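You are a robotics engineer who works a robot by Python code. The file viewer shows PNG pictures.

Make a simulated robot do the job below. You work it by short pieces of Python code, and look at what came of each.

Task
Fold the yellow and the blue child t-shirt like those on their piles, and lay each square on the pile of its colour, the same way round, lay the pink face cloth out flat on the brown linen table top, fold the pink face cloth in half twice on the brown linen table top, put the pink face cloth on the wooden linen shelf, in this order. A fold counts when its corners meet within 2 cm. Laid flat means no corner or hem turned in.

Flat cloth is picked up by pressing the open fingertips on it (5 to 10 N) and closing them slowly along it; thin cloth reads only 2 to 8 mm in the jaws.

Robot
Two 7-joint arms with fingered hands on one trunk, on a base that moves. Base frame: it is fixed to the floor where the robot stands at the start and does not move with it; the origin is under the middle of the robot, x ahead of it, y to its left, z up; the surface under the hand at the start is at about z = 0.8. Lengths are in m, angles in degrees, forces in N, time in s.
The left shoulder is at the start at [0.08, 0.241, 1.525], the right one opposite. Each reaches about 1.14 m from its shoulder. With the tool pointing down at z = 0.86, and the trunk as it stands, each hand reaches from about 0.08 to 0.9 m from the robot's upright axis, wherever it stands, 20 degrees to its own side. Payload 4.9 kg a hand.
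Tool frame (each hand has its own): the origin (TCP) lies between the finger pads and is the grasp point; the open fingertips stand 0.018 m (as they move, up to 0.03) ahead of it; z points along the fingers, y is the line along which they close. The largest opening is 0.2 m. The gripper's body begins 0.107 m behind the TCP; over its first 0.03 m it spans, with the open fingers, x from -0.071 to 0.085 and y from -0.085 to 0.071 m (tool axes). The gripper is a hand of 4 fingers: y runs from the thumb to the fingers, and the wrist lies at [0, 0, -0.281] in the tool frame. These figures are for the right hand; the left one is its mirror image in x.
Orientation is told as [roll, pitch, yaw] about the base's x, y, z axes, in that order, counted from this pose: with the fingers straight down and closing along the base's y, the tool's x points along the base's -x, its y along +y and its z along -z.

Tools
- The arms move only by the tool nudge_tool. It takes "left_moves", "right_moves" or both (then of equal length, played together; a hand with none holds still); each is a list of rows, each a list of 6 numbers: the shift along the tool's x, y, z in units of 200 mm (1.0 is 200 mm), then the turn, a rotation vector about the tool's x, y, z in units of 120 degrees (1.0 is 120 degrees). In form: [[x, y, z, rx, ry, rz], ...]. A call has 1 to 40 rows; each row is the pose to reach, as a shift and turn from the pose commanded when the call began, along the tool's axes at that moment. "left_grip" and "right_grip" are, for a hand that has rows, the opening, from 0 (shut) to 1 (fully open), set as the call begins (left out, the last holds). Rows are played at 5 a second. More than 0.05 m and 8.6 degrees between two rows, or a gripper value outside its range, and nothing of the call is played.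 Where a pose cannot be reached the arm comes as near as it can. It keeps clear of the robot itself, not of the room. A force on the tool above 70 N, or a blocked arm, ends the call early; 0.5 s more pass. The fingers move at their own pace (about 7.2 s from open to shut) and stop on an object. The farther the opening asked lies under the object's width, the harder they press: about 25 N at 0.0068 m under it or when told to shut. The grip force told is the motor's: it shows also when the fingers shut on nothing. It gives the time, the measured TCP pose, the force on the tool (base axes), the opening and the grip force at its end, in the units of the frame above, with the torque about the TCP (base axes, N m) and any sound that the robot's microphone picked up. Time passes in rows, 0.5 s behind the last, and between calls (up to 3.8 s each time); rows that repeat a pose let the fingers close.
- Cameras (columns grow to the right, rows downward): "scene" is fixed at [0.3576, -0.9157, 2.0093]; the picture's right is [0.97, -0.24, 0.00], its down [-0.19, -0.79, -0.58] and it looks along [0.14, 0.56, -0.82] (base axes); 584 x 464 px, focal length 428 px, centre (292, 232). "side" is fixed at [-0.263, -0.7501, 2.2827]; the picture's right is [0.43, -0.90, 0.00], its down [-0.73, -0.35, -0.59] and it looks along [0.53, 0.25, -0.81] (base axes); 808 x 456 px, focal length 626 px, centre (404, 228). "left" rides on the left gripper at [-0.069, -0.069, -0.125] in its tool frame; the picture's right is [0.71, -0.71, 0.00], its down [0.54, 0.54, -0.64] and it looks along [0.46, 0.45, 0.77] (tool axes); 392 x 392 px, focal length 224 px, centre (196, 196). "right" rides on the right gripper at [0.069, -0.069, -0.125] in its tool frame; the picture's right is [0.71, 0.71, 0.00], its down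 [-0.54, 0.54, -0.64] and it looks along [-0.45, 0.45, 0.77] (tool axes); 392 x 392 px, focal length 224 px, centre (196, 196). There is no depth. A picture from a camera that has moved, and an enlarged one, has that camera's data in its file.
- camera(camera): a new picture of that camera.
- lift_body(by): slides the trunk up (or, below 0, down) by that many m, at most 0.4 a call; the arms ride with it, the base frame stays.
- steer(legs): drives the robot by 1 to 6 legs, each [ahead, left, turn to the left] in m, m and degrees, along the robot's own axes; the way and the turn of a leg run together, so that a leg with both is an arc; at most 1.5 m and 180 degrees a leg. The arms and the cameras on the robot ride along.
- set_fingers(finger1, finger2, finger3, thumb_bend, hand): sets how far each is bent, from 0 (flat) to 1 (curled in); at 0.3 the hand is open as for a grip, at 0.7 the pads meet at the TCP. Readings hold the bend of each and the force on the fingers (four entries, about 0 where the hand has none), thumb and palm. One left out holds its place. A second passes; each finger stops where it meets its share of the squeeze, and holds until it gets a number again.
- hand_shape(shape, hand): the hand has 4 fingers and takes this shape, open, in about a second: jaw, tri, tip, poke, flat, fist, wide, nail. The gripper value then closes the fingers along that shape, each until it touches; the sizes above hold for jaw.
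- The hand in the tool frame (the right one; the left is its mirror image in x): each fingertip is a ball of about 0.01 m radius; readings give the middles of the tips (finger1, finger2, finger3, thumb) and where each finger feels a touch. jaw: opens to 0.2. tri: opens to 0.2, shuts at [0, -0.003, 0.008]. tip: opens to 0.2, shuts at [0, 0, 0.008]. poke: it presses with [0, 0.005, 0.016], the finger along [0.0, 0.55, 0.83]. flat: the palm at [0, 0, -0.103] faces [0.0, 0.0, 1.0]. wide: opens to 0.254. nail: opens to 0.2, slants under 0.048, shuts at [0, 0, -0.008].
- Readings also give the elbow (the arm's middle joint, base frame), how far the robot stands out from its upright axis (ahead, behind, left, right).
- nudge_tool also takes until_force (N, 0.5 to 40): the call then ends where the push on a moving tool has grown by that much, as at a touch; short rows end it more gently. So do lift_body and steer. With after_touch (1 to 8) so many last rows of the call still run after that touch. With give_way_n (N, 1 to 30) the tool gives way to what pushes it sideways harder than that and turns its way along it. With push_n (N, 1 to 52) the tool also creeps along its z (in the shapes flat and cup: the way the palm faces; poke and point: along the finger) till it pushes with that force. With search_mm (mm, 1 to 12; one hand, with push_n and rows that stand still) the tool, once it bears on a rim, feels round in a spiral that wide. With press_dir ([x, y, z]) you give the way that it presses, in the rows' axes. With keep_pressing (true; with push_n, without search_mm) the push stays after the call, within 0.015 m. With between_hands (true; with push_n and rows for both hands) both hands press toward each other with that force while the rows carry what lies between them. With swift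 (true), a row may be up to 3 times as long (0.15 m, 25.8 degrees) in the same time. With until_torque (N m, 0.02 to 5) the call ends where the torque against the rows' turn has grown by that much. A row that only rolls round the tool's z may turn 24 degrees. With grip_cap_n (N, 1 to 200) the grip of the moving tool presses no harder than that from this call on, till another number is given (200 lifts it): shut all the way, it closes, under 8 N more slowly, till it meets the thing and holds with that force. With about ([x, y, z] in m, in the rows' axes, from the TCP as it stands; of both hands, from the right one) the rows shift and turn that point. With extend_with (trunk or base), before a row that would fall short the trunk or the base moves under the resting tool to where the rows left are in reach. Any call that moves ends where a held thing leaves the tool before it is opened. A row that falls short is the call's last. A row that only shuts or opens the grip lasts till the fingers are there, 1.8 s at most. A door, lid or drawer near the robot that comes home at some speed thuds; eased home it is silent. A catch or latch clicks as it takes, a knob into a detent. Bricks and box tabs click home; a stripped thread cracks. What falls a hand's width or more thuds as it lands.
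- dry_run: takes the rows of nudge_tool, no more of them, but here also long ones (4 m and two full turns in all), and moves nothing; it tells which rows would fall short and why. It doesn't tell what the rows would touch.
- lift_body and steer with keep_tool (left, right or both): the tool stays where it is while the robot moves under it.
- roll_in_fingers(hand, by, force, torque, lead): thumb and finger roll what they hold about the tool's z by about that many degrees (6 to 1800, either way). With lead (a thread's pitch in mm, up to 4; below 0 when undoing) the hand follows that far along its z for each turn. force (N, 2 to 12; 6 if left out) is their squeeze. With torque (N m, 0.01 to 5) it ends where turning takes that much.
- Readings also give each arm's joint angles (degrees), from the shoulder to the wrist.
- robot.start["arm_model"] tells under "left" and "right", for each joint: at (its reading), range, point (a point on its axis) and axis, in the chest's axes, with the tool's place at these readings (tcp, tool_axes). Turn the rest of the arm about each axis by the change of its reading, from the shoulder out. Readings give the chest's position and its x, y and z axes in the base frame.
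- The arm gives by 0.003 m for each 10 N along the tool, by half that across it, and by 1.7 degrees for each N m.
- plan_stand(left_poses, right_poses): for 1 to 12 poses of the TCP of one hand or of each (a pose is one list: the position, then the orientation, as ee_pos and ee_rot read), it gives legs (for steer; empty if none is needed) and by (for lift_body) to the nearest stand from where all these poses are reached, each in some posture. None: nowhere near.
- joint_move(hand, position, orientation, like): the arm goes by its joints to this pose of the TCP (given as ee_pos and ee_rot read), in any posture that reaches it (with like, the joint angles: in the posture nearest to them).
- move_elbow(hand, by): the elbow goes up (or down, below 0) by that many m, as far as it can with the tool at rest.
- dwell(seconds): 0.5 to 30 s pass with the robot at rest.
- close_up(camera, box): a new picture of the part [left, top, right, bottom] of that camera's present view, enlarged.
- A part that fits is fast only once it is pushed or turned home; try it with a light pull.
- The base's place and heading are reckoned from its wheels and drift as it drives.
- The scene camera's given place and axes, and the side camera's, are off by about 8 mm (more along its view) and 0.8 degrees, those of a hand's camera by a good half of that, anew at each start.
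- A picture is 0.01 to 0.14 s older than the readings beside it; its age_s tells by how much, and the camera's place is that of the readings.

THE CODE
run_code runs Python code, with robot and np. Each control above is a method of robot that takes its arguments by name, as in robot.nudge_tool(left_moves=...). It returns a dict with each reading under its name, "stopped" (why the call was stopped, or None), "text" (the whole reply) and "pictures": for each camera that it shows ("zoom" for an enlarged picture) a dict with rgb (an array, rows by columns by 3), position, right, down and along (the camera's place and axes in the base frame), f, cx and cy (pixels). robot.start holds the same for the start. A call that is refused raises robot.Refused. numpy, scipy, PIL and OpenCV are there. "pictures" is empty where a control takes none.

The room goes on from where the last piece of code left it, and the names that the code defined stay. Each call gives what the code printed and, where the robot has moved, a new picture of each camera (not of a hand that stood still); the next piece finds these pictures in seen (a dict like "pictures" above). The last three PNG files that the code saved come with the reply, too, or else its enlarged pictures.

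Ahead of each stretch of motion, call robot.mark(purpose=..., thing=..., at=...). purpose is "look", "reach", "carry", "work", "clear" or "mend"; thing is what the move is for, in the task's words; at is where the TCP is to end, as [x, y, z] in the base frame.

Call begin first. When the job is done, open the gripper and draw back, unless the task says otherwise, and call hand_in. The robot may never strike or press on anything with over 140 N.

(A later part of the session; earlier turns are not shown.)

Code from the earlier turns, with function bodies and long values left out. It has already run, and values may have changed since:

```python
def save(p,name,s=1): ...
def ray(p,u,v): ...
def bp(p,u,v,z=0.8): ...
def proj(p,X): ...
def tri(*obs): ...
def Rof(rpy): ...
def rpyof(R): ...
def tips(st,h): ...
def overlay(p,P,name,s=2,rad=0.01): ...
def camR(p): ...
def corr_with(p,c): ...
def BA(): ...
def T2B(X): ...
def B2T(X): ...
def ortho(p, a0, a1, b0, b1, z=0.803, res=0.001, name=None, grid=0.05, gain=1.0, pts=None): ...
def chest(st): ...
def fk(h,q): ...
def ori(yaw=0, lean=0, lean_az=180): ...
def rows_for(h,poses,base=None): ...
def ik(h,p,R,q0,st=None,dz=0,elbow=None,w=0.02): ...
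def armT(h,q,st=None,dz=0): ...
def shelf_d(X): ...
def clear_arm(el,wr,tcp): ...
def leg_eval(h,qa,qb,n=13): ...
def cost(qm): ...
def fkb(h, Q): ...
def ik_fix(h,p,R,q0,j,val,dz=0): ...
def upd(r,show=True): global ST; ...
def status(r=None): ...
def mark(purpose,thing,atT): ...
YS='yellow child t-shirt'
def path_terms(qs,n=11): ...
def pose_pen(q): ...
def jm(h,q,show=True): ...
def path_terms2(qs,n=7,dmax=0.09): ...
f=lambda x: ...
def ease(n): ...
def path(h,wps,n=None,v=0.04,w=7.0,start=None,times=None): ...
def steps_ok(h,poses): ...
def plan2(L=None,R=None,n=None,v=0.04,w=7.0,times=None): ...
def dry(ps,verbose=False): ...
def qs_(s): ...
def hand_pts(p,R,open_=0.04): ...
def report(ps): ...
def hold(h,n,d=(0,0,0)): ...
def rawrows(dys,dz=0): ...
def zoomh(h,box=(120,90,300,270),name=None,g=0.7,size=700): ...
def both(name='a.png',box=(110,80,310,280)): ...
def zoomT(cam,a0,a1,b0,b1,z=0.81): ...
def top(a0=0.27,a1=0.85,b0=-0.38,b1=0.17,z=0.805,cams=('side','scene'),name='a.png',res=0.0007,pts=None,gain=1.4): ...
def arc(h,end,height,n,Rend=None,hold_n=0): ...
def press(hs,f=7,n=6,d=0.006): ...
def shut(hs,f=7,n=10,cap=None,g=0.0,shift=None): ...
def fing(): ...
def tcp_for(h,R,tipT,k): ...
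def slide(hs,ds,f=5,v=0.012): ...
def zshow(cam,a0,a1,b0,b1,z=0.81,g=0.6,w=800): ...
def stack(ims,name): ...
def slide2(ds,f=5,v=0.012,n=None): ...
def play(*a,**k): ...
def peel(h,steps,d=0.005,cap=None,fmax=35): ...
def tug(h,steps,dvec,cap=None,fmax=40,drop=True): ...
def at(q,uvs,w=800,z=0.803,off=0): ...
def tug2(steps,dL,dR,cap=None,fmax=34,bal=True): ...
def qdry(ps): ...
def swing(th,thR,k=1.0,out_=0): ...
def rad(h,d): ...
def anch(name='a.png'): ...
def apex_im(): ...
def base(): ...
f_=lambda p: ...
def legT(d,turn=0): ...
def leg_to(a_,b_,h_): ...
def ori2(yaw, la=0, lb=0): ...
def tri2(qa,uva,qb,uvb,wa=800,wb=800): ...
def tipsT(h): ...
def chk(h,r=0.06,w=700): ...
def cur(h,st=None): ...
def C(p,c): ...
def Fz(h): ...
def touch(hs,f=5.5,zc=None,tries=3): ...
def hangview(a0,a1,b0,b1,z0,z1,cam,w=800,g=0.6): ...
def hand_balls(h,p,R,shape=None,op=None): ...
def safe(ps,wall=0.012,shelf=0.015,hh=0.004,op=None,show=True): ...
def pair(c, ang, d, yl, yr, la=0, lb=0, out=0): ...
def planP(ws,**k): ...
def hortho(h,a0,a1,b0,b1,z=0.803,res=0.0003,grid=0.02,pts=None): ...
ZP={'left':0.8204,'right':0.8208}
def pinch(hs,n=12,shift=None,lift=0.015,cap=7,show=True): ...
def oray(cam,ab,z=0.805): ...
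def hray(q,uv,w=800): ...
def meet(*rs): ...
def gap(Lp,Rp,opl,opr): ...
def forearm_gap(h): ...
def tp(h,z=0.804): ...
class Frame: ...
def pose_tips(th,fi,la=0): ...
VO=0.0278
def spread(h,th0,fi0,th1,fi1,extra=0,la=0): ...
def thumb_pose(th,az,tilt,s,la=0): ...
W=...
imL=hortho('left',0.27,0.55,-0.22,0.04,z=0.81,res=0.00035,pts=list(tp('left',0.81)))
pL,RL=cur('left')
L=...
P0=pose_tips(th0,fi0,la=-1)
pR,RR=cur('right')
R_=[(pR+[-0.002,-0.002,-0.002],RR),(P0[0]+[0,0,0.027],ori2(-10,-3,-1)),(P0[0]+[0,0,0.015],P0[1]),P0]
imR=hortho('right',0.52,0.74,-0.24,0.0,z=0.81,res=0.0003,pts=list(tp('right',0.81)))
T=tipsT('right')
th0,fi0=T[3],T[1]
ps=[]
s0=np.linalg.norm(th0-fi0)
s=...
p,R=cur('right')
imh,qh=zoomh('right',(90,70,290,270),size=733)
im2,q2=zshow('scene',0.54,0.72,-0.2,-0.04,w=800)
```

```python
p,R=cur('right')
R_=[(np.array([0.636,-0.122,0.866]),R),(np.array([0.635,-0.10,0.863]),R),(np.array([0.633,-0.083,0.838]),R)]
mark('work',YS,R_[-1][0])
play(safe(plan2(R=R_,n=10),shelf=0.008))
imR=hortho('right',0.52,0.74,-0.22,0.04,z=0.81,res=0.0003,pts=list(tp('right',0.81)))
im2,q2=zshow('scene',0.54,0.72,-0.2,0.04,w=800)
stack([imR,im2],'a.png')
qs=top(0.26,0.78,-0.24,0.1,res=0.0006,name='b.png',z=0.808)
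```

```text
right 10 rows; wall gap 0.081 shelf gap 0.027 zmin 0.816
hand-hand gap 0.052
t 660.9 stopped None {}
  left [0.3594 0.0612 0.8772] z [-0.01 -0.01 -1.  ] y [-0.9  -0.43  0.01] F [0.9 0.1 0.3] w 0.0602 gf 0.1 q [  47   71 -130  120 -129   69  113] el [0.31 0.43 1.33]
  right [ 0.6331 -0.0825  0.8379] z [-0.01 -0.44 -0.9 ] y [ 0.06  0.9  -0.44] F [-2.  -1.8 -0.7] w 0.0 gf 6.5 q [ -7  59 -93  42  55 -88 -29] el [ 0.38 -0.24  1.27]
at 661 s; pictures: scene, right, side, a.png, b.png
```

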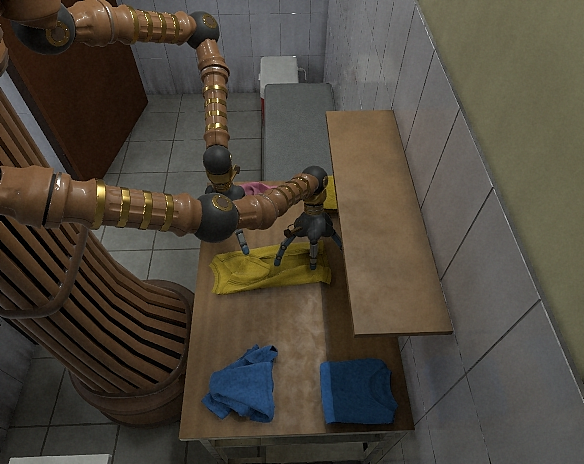

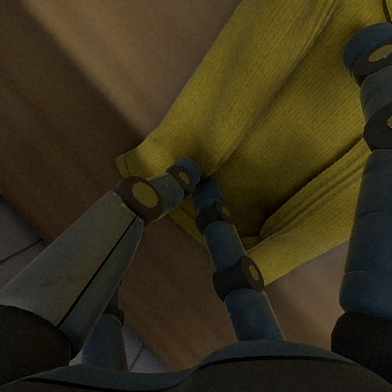

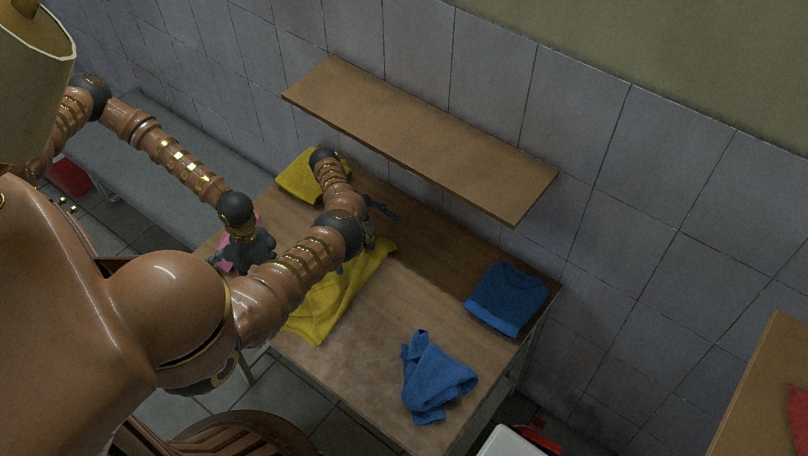

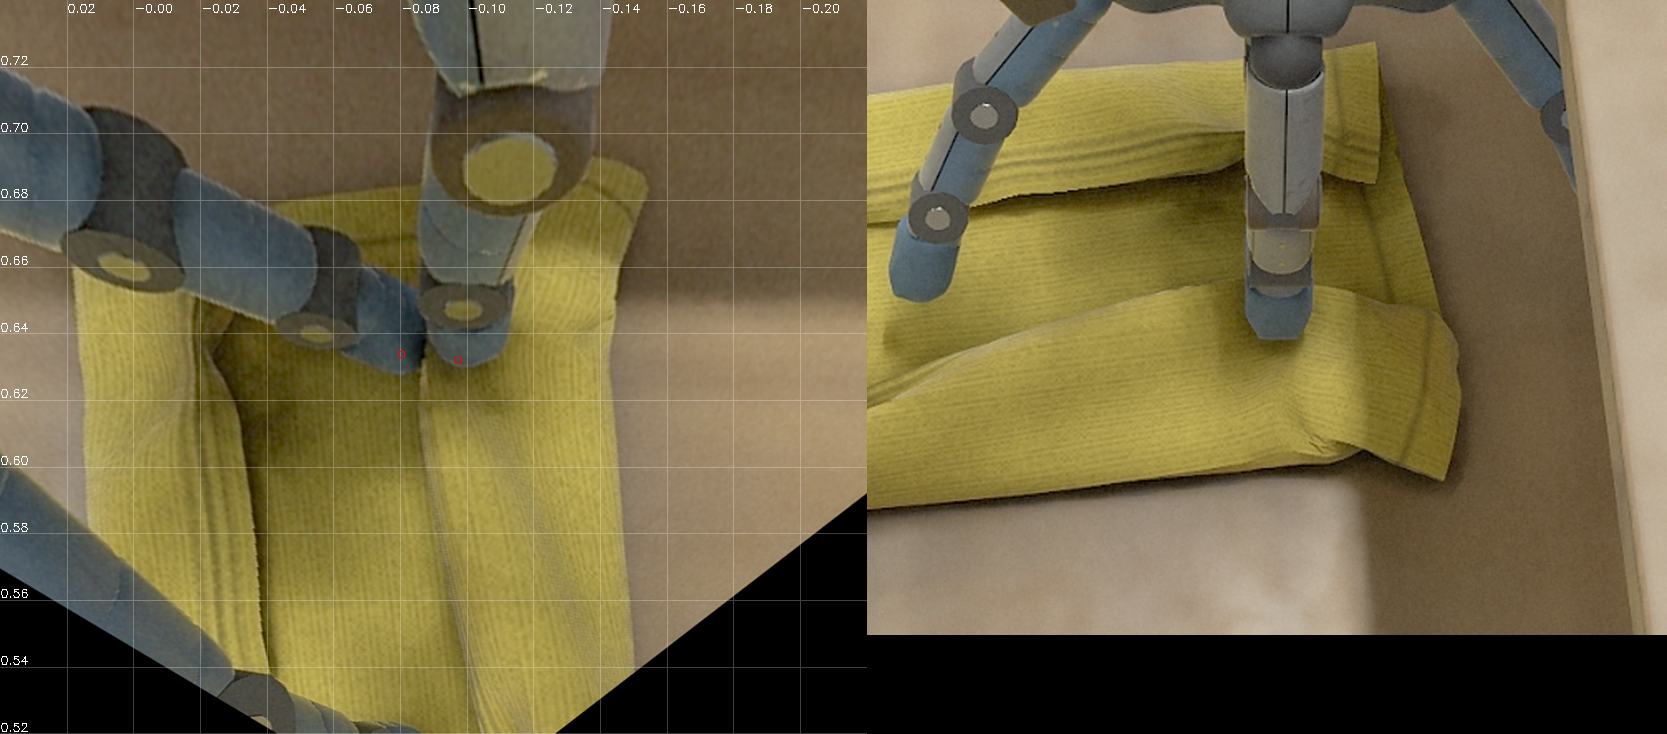

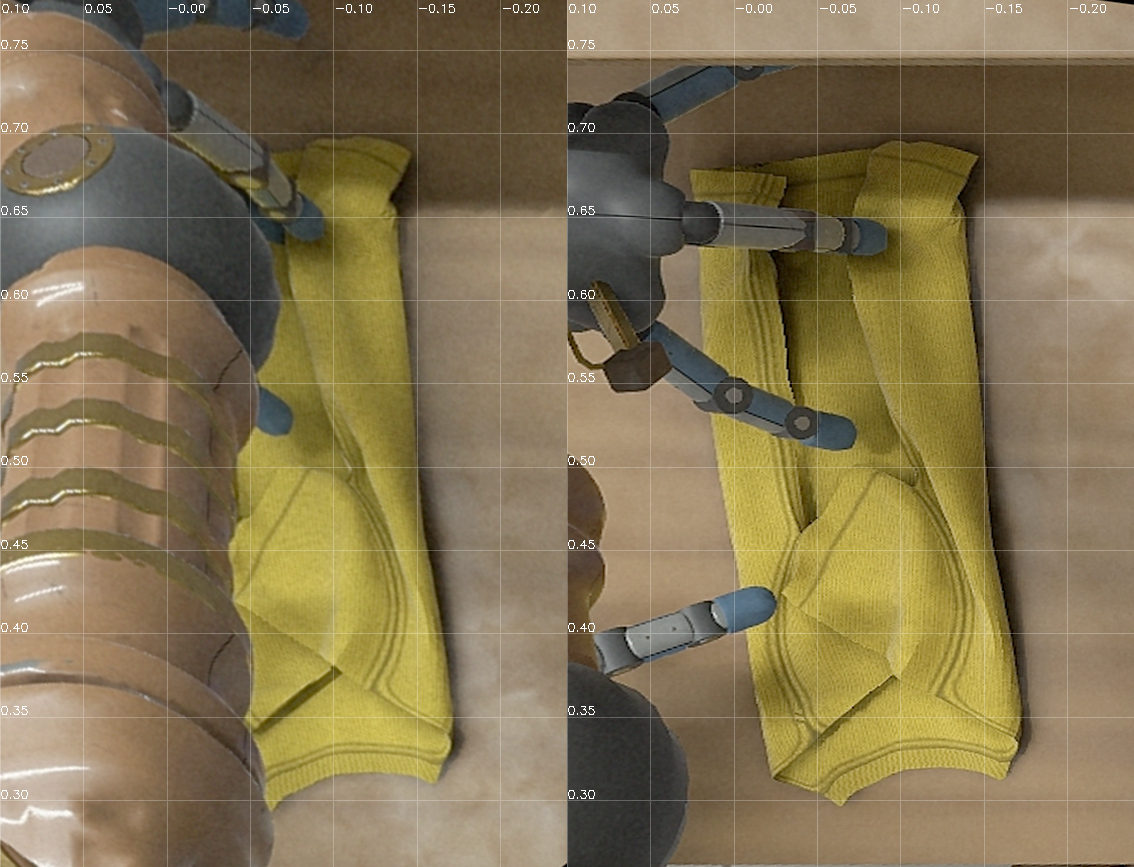

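```python
T=tipsT('right'); th0,fi0=T[3],T[1]; u=(fi0-th0)/np.linalg.norm(fi0-th0); fi0=th0+u*0.02
ps,g=spread('right',th0,fi0,th0+[0,-0.004,0.002],th0+[0.003,0.042,-0.008],la=-1)
pl=ps[-1]; ps+= [(pl[0]+[-0.002*k,0.001*k,0.005*k],pl[1]) for k in(1,2,3,4)]
mark('clear',YS,ps[-1][0])
play(safe({'right':ps},op=0.03,shelf=0.008),rg_=g)
imR=hortho('right',0.52,0.74,-0.22,0.04,z=0.81,res=0.0003,pts=list(tp('right',0.81)))
im2,q2=zshow('scene',0.54,0.72,-0.2,0.04,w=800)
stack([imR,im2],'a.png')
qs=top(0.26,0.78,-0.24,0.1,res=0.0006,name='b.png',z=0.808)
```

```text
right 9 rows; wall gap 0.084 shelf gap 0.025 zmin 0.809
hand-hand gap 0.043
t 663.2 stopped None {}
  left [0.3594 0.0612 0.8772] z [-0.01 -0.01 -1.  ] y [-0.9  -0.43  0.01] F [ 0.5  0.  -0.5] w 0.0602 gf 0.0 q [  47   71 -130  120 -129   69  113] el [0.31 0.43 1.33]
  right [ 0.625  -0.073   0.8579] z [-0.   -0.22 -0.98] y [ 0.07  0.97 -0.22] F [-1.6  1.  -1.6] w 0.0289 gf 0.0 q [  7  58 -92  61  56 -85 -26] el [ 0.39 -0.34  1.27]
at 663 s; pictures: scene, right, side, a.png, b.png
```

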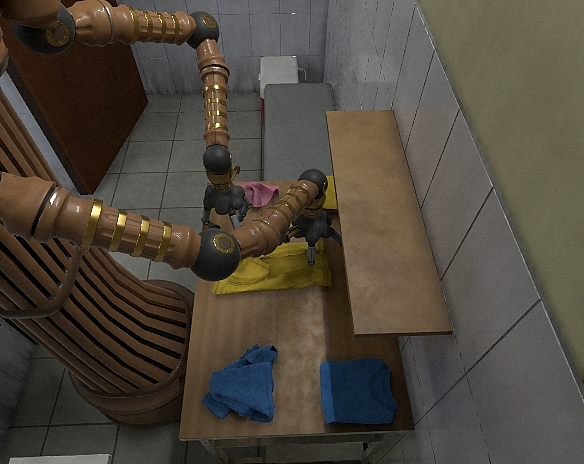

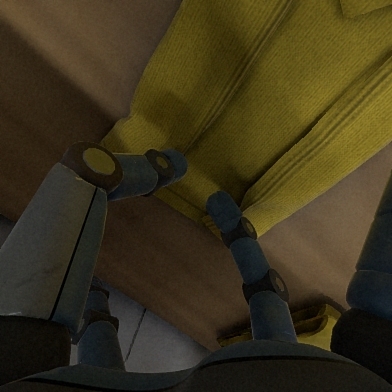

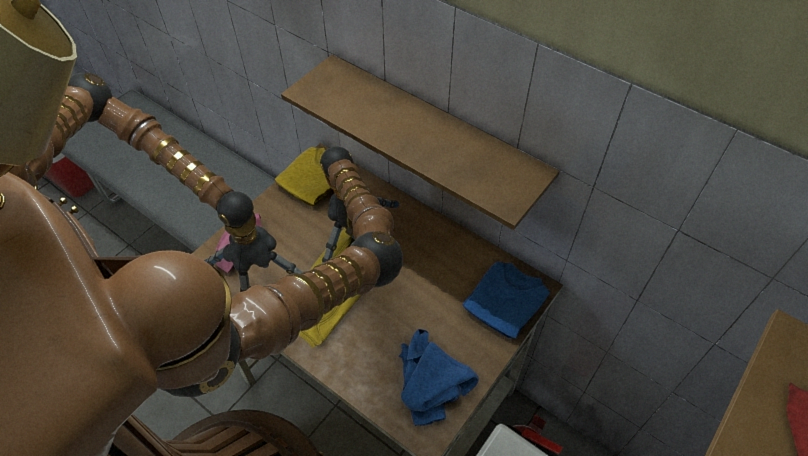

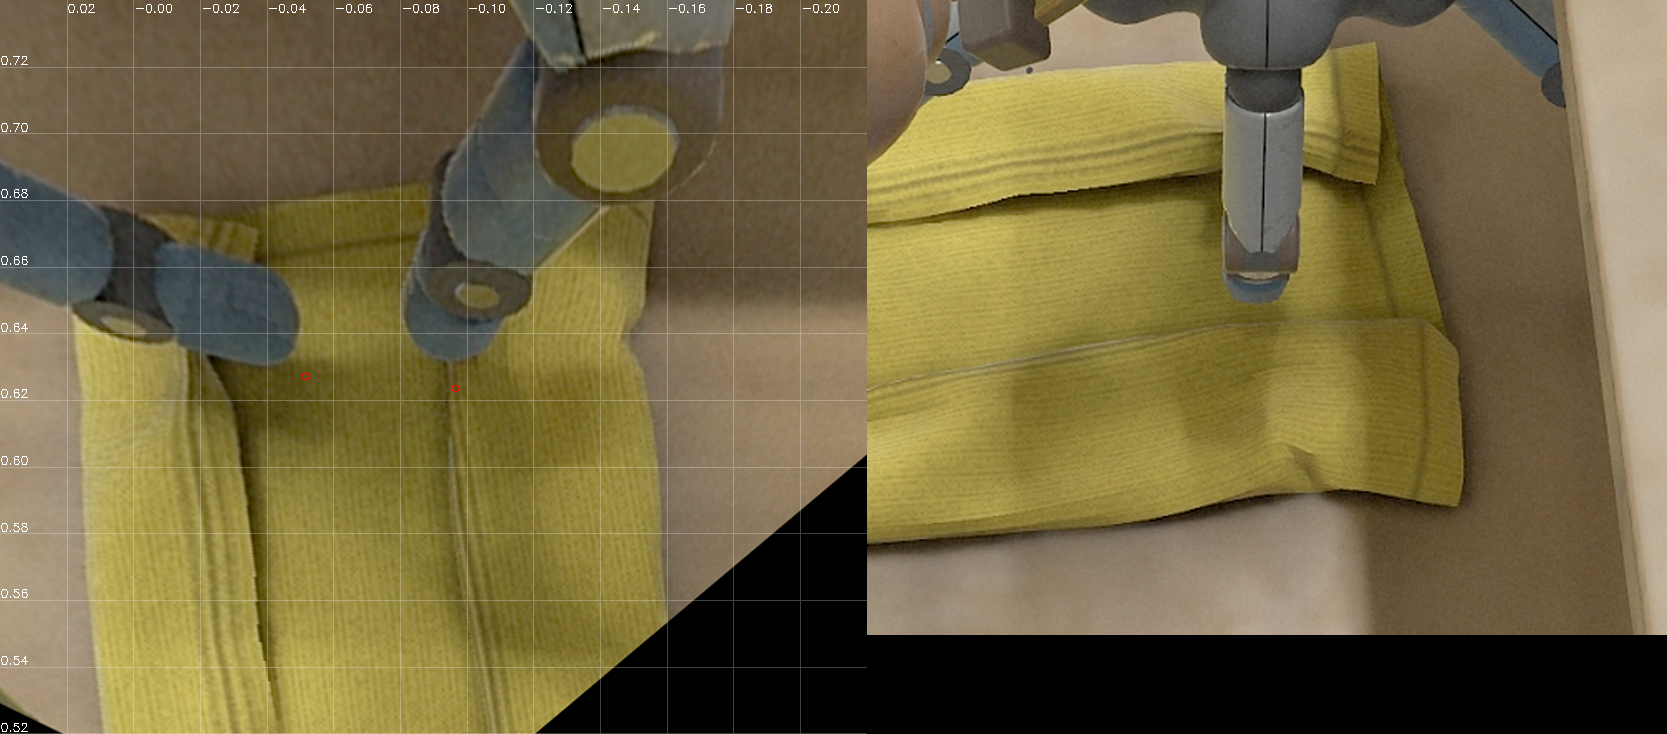

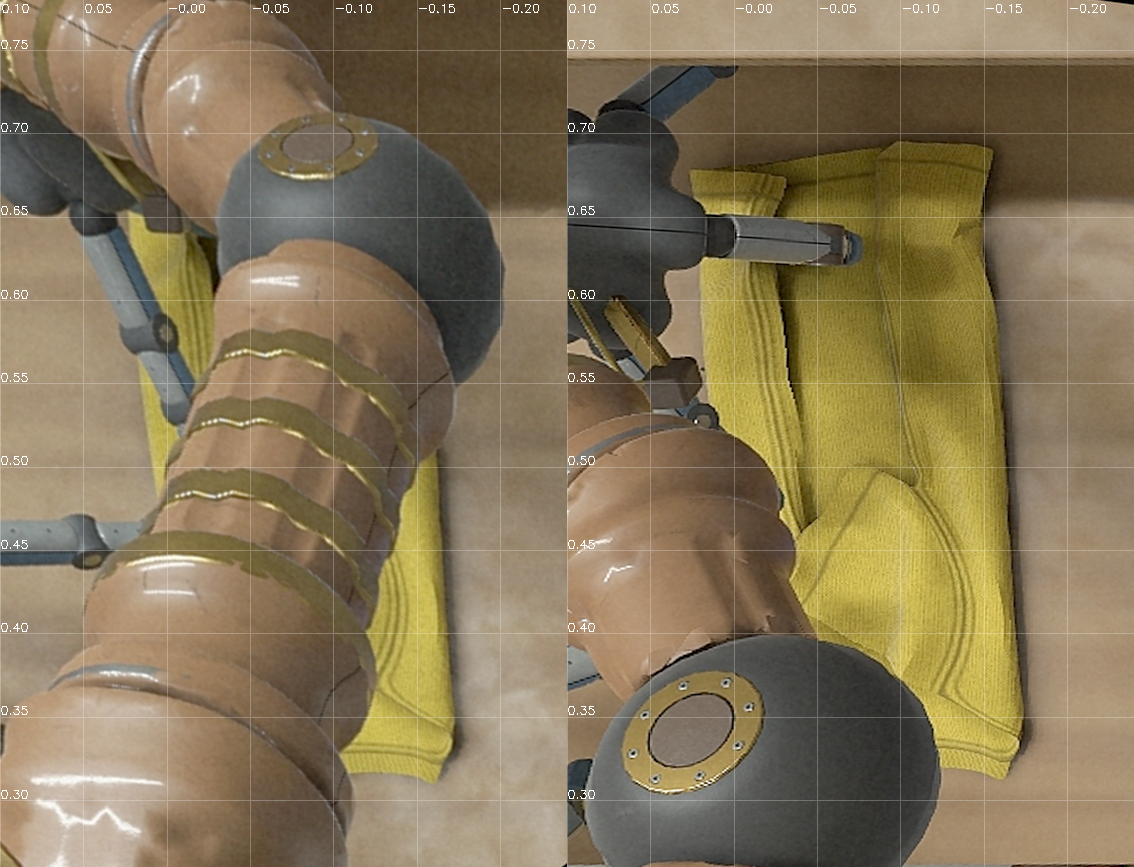

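```python
qs=top(0.6,0.87,-0.6,-0.36,res=0.0003,name='a.png',z=0.835,gain=1.8)
im,q=zshow('scene',0.62,0.85,-0.58,-0.39,z=0.82,w=900,g=0.5); im2,q2=zshow('side',0.62,0.86,0.12,0.31,z=0.82,w=900,g=0.55)
stack([im,im2],'b.png')
im3,q3=zshow('scene',0.62,0.78,0.1,0.3,z=0.82,w=900,g=0.55); im4,q4=zshow('side',0.62,0.85,-0.58,-0.39,z=0.82,w=900,g=0.5)
stack([im3,im4],'c.png')
```

```text
at 663 s; pictures: a.png, b.png, c.png
```

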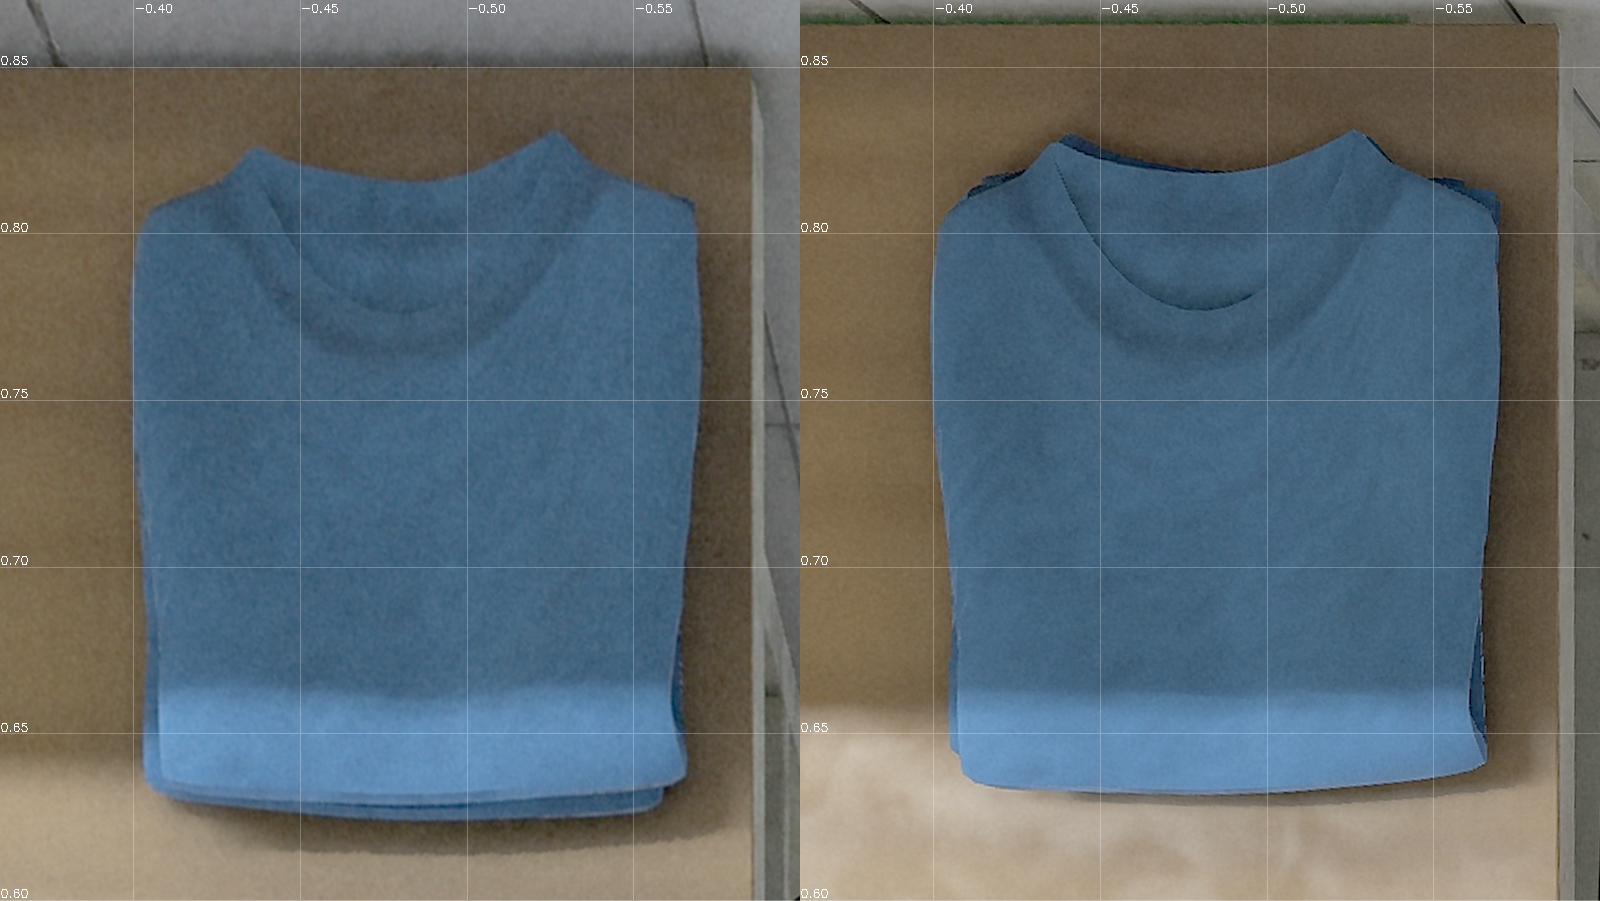

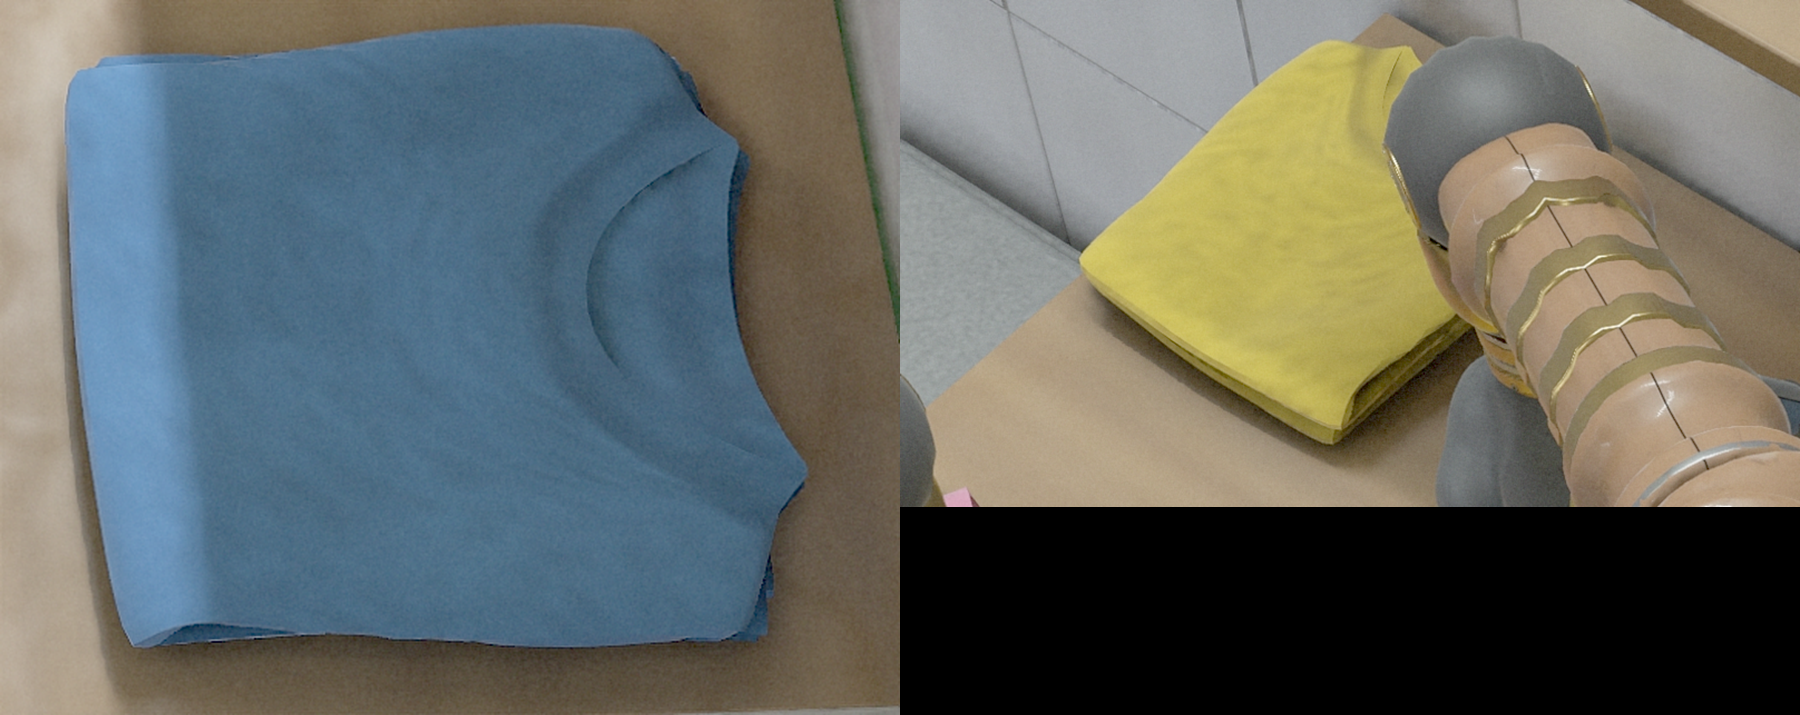

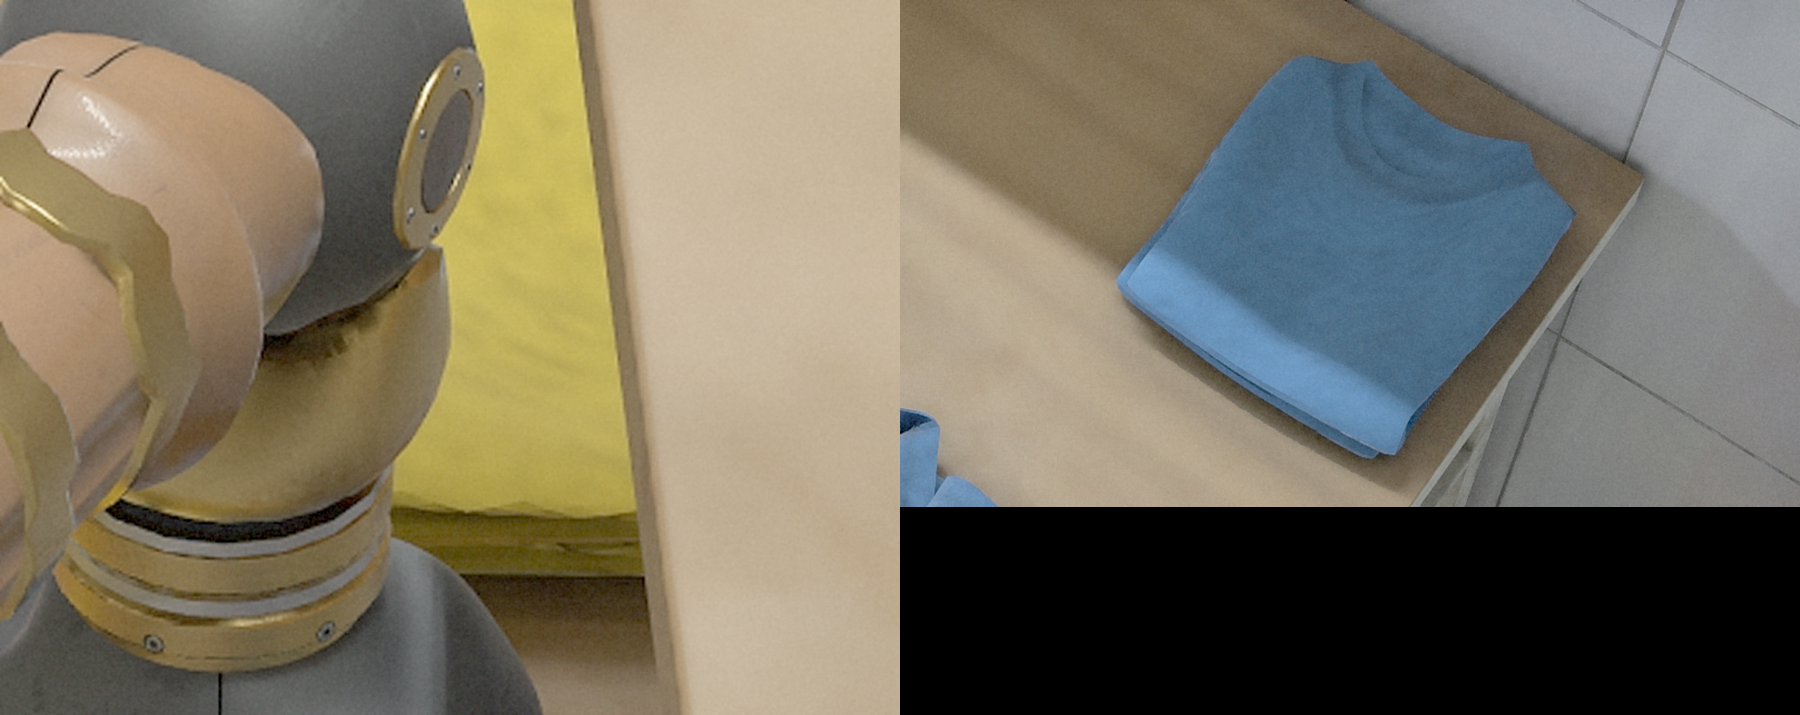

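```python
FY=Frame((0.3045,-0.1135),7.1)
pL,RL=cur('left'); pR,RR=cur('right')
L=[(np.array([0.36,0.0,0.885]),ori(70)),(np.array([0.36,-0.07,0.875]),ori(30)),(FY.T(0,0.062,0.85),ori(7))]
R_=[(np.array([0.625,-0.075,0.862]),ori2(-25,-4,6)),(np.array([0.635,-0.073,0.858]),ori2(-60,-5,2)),(FY.T(0,0.343,0.842),ori2(-83,-3,0))]
ps=plan2(L=L,R=R_,n=18)
mark('reach',YS,FY.T(0,0.343,0.821))
play(safe(ps,op=0.07,shelf=0.008),lg=0.35,rg_=0.22)
imL=hortho('left',0.27,0.52,-0.23,0.02,z=0.808,res=0.0003,pts=list(tp('left',0.808)))
imR=hortho('right',0.5,0.75,-0.2,0.05,z=0.805,res=0.0003,pts=list(tp('right',0.805)))
stack([imL,imR],'a.png')
```

```text
left 18 rows; wall gap 0.352 shelf gap 0.249 zmin 0.832
right 18 rows; wall gap 0.093 shelf gap 0.025 zmin 0.822
hand-hand gap 0.026
t 667.8 stopped None {}
  left [ 0.3663 -0.1066  0.85  ] z [-0.  0. -1.] y [-0.12  0.99  0.  ] F [-0.1  1.2  0.4] w 0.0689 gf 0.1 q [  11   79 -133  107 -118   54   26] el [0.43 0.2  1.39]
  right [ 0.6451 -0.071   0.8418] z [ 0.06  0.01 -1.  ] y [0.99 0.13 0.06] F [-1.7  0.  -0.1] w 0.0446 gf 0.0 q [ 13  48 -77  65  44 -80  43] el [ 0.34 -0.37  1.21]
at 668 s; pictures: scene, right, left, side, a.png
```

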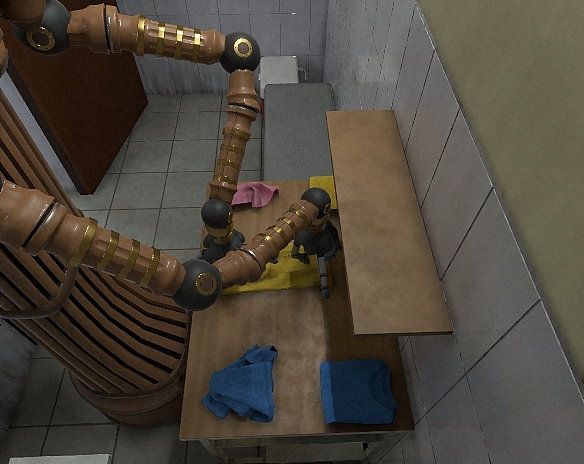

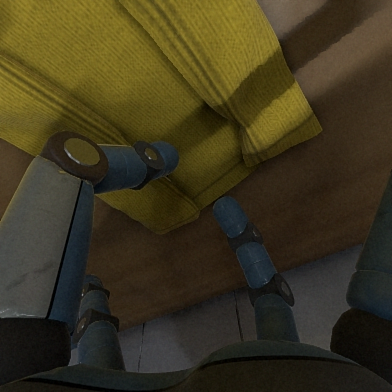

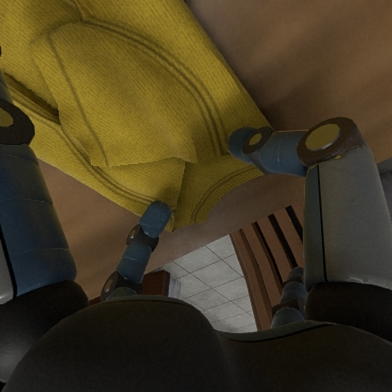

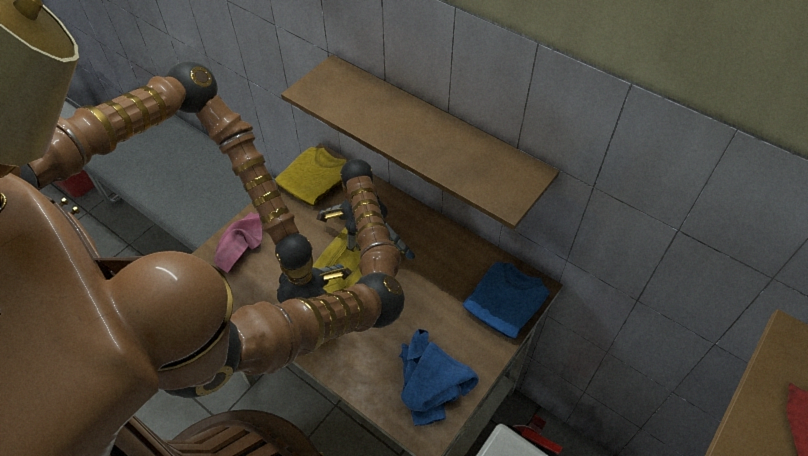

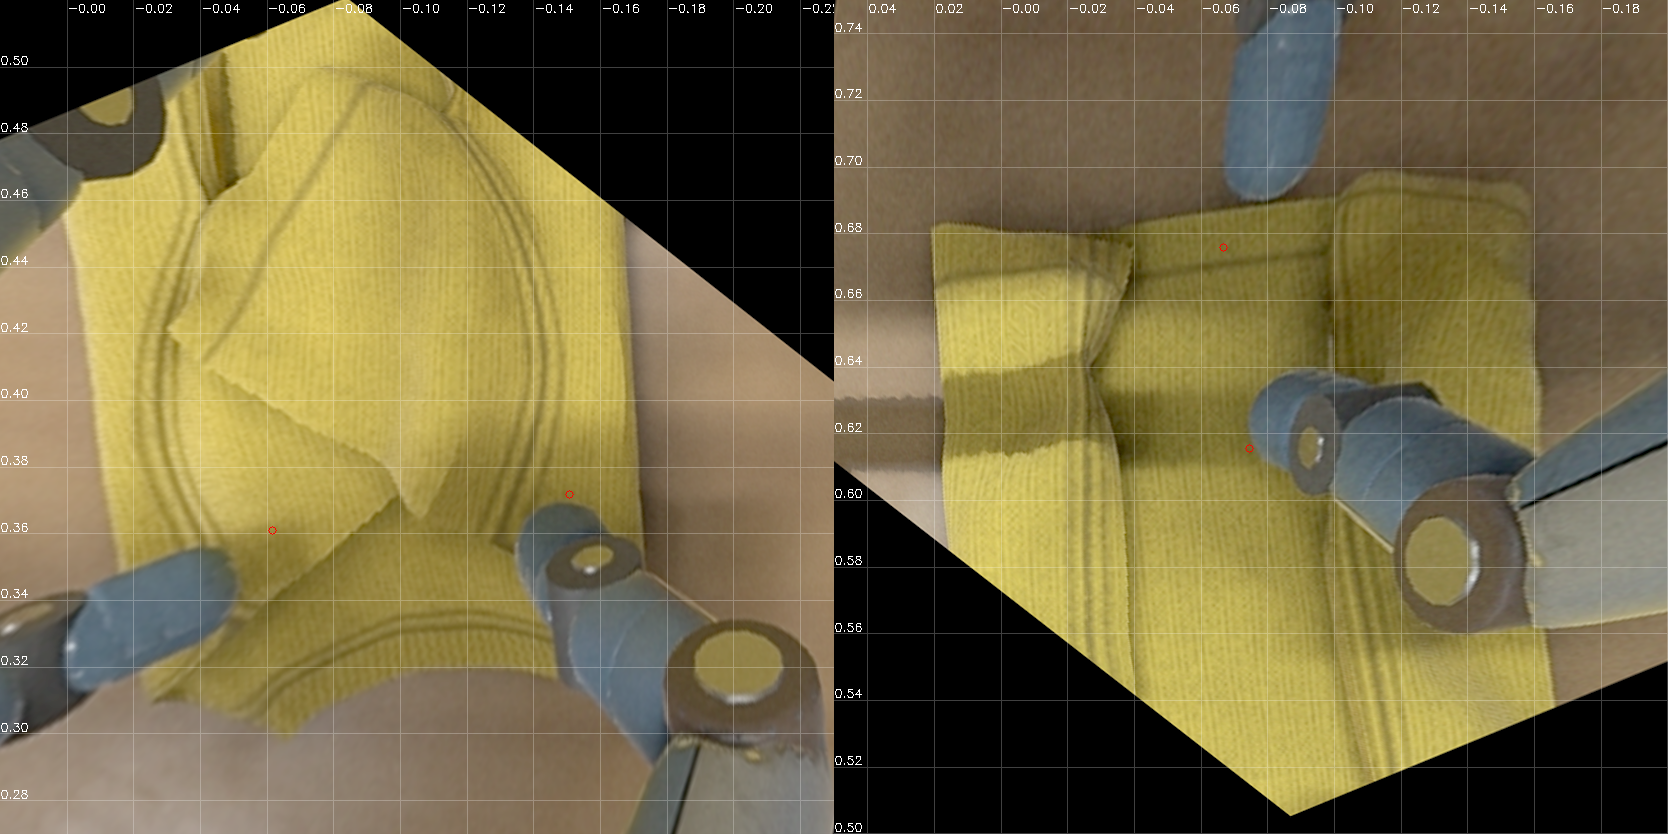

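```python
fi0=np.array([0.360,-0.049,0.8118]); th0=np.array([0.372,-0.137,0.8138])
P0=pose_tips(th0,fi0)
PR=(np.array([0.649,-0.070,ZP['right']]),ori(-83))
mark('work',YS,P0[0])
play(safe(plan2(L=[(P0[0]+[0,0,0.012],P0[1]),P0],R=[(PR[0]+[0,0,0.01],ori2(-83,-1.5,0)),PR],n=6),op=0.07,shelf=0.008))
ps,g=spread('left',th0,fi0,th0+[0.004,-0.036,0],fi0)
play({'left':ps},lg=g)
print(tipsT('left').round(4))
imL=hortho('left',0.27,0.52,-0.23,0.02,z=0.808,res=0.0003,pts=list(tp('left',0.808)))
imR=hortho('right',0.5,0.75,-0.2,0.05,z=0.805,res=0.0003,pts=list(tp('right',0.805)))
stack([imL,imR],'a.png')
```

```text
left 6 rows; wall gap 0.352 shelf gap 0.269 zmin 0.802
right 6 rows; wall gap 0.129 shelf gap 0.029 zmin 0.803
hand-hand gap 0.033
t 669.4 stopped None {}
  left [ 0.3653 -0.0923  0.8225] z [ 0.01 -0.02 -1.  ] y [-0.13  0.99 -0.02] F [-0.2  2.3  4.7] w 0.0701 gf 0.1 q [  15   74 -133  106 -123   55   25] el [0.42 0.23 1.36]
  right [ 0.6488 -0.0696  0.8215] z [ 0. -0. -1.] y [0.99 0.12 0.  ] F [-1.3 -1.   1.8] w 0.0448 gf 0.1 q [  9  49 -75  57  48 -78  40] el [ 0.35 -0.35  1.22]
t 671.3 stopped None {}
  left [ 0.3686 -0.1105  0.8206] z [ 0.   -0.01 -1.  ] y [-0.13  0.99 -0.01] F [-0.8  2.   5.8] w 0.0934 gf 1.3 q [  13   74 -132  103 -121   55   24] el [0.42 0.21 1.35]
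  right [ 0.649  -0.0695  0.8213] z [ 0. -0. -1.] y [0.99 0.12 0.  ] F [-1.5 -1.4  3.1] w 0.0444 gf 0.0 q [  9  49 -75  57  48 -78  40] el [ 0.35 -0.34  1.22]
[[ 0.4959 -0.0938  0.821 ]
 [ 0.3613 -0.0595  0.8144]
 [ 0.2385 -0.1267  0.8226]
 [ 0.3755 -0.1681  0.8137]]
at 671 s; pictures: scene, right, left, side, a.png
```

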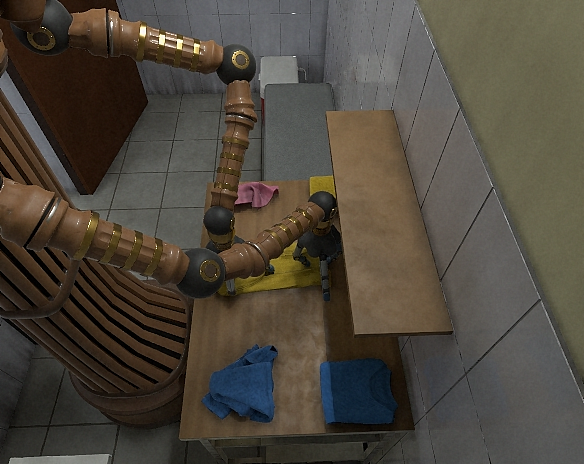

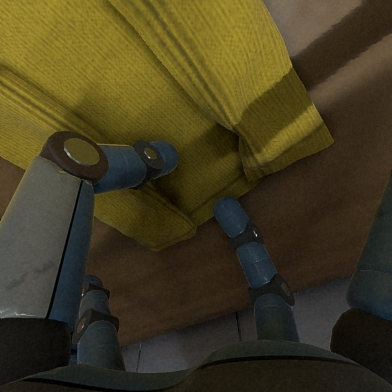

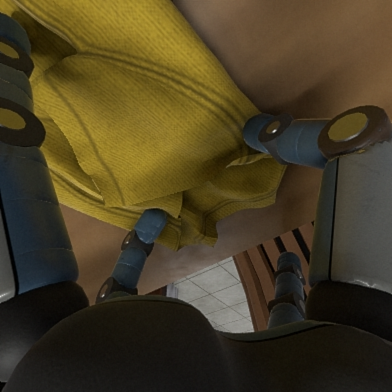

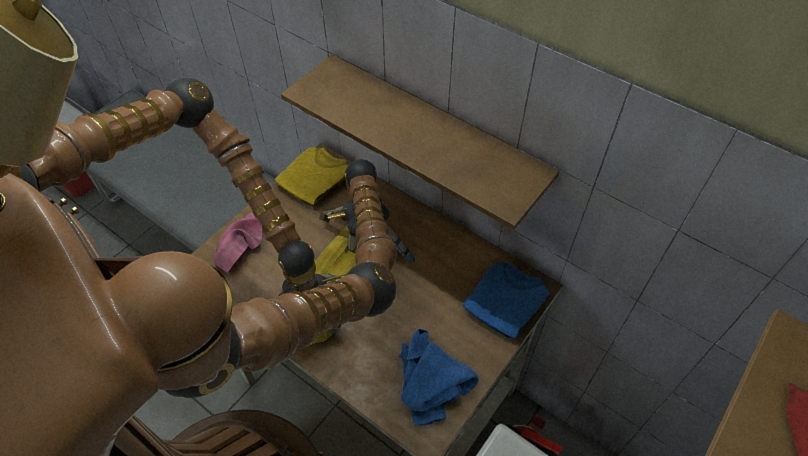

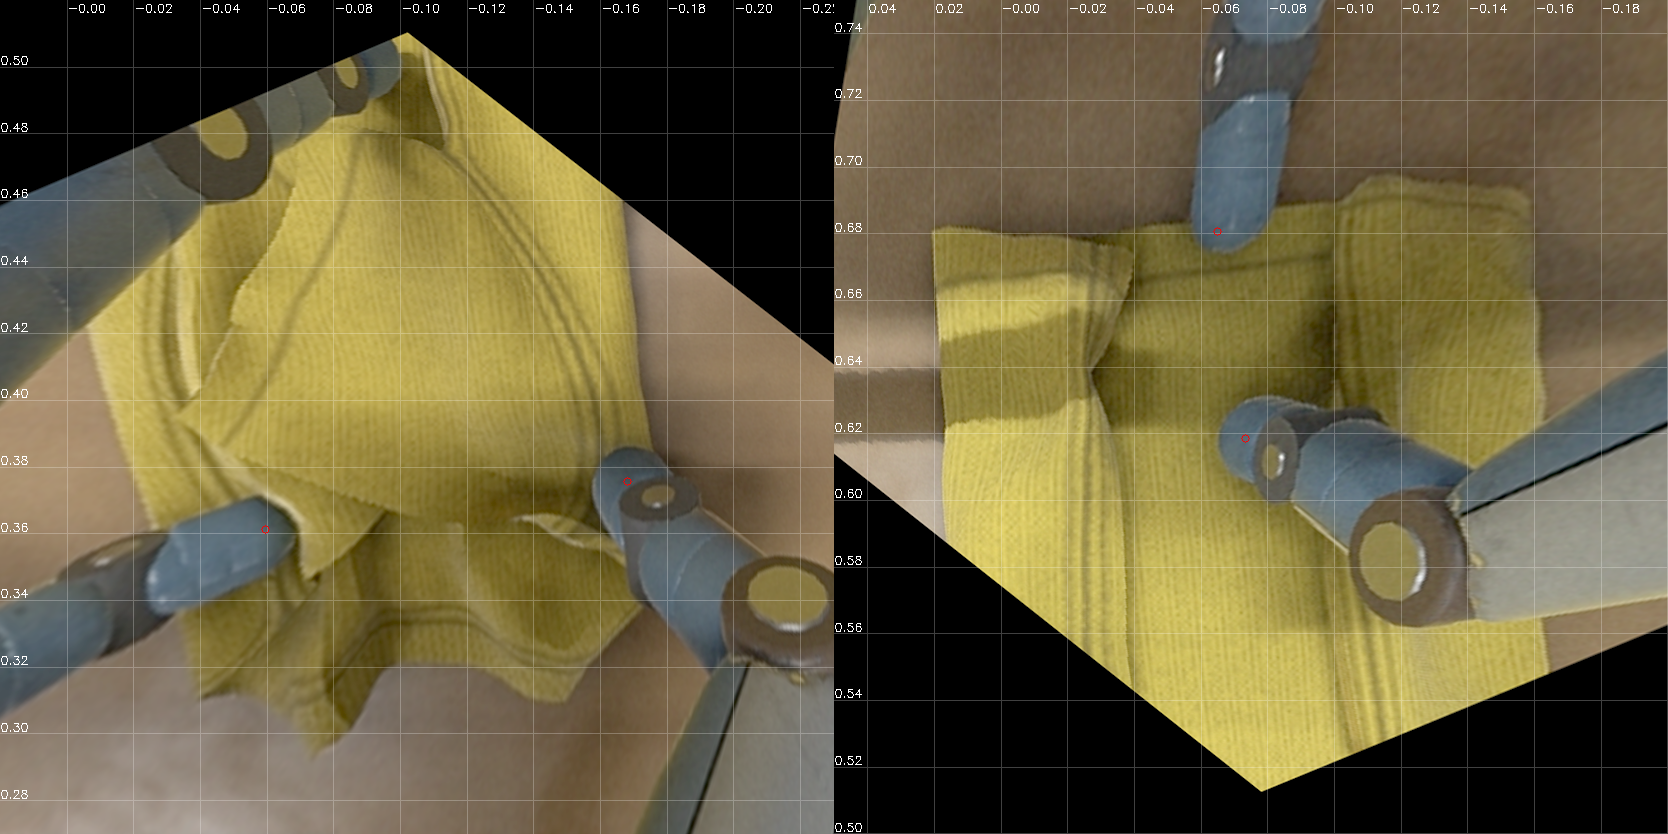

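```python
r=upd(robot.dwell(seconds=1.0)); fing(); print(r['left_bend'])
print(tipsT('left').round(4))
imL=hortho('left',0.27,0.52,-0.23,0.02,z=0.808,res=0.0003,pts=list(tp('left',0.808)))
imh,qh=zoomh('left',(80,60,330,310),size=833)
stack([imL,imh],'a.png')
```

```text
t 672.3 stopped None {}
  left [ 0.369  -0.1113  0.8213] z [ 0.   -0.01 -1.  ] y [-0.13  0.99 -0.01] F [-1.4  2.1  7.6] w 0.0901 gf 0.5 q [  12   74 -132  103 -121   56   24] el [0.42 0.21 1.35]
  right [ 0.649  -0.0696  0.8213] z [ 0. -0. -1.] y [0.99 0.12 0.  ] F [-1.5 -1.1  3.1] w 0.0444 gf 0.1 q [  9  49 -75  57  48 -78  40] el [ 0.35 -0.34  1.22]
  left ff [0.0, 0.0, 0.1, 0.0, 0.0, 0.0] tips [[-142, 0, -10], [0, 51, 8], [140, 0, -8], [1, -57, 8]]
  right ff [0.0, 0.0, 0.1, 0.1, 0.0, 0.0] tips [[146, 0, -13], [1, 32, 8], [-144, 0, -10], [0, -31, 8]]
[0.0, 0.54, 0.0, 0.51]
[[ 0.5104 -0.0938  0.8318]
 [ 0.3624 -0.061   0.8132]
 [ 0.2298 -0.129   0.8292]
 [ 0.3755 -0.1679  0.8134]]
at 672 s; pictures: scene, left, side, a.png
```

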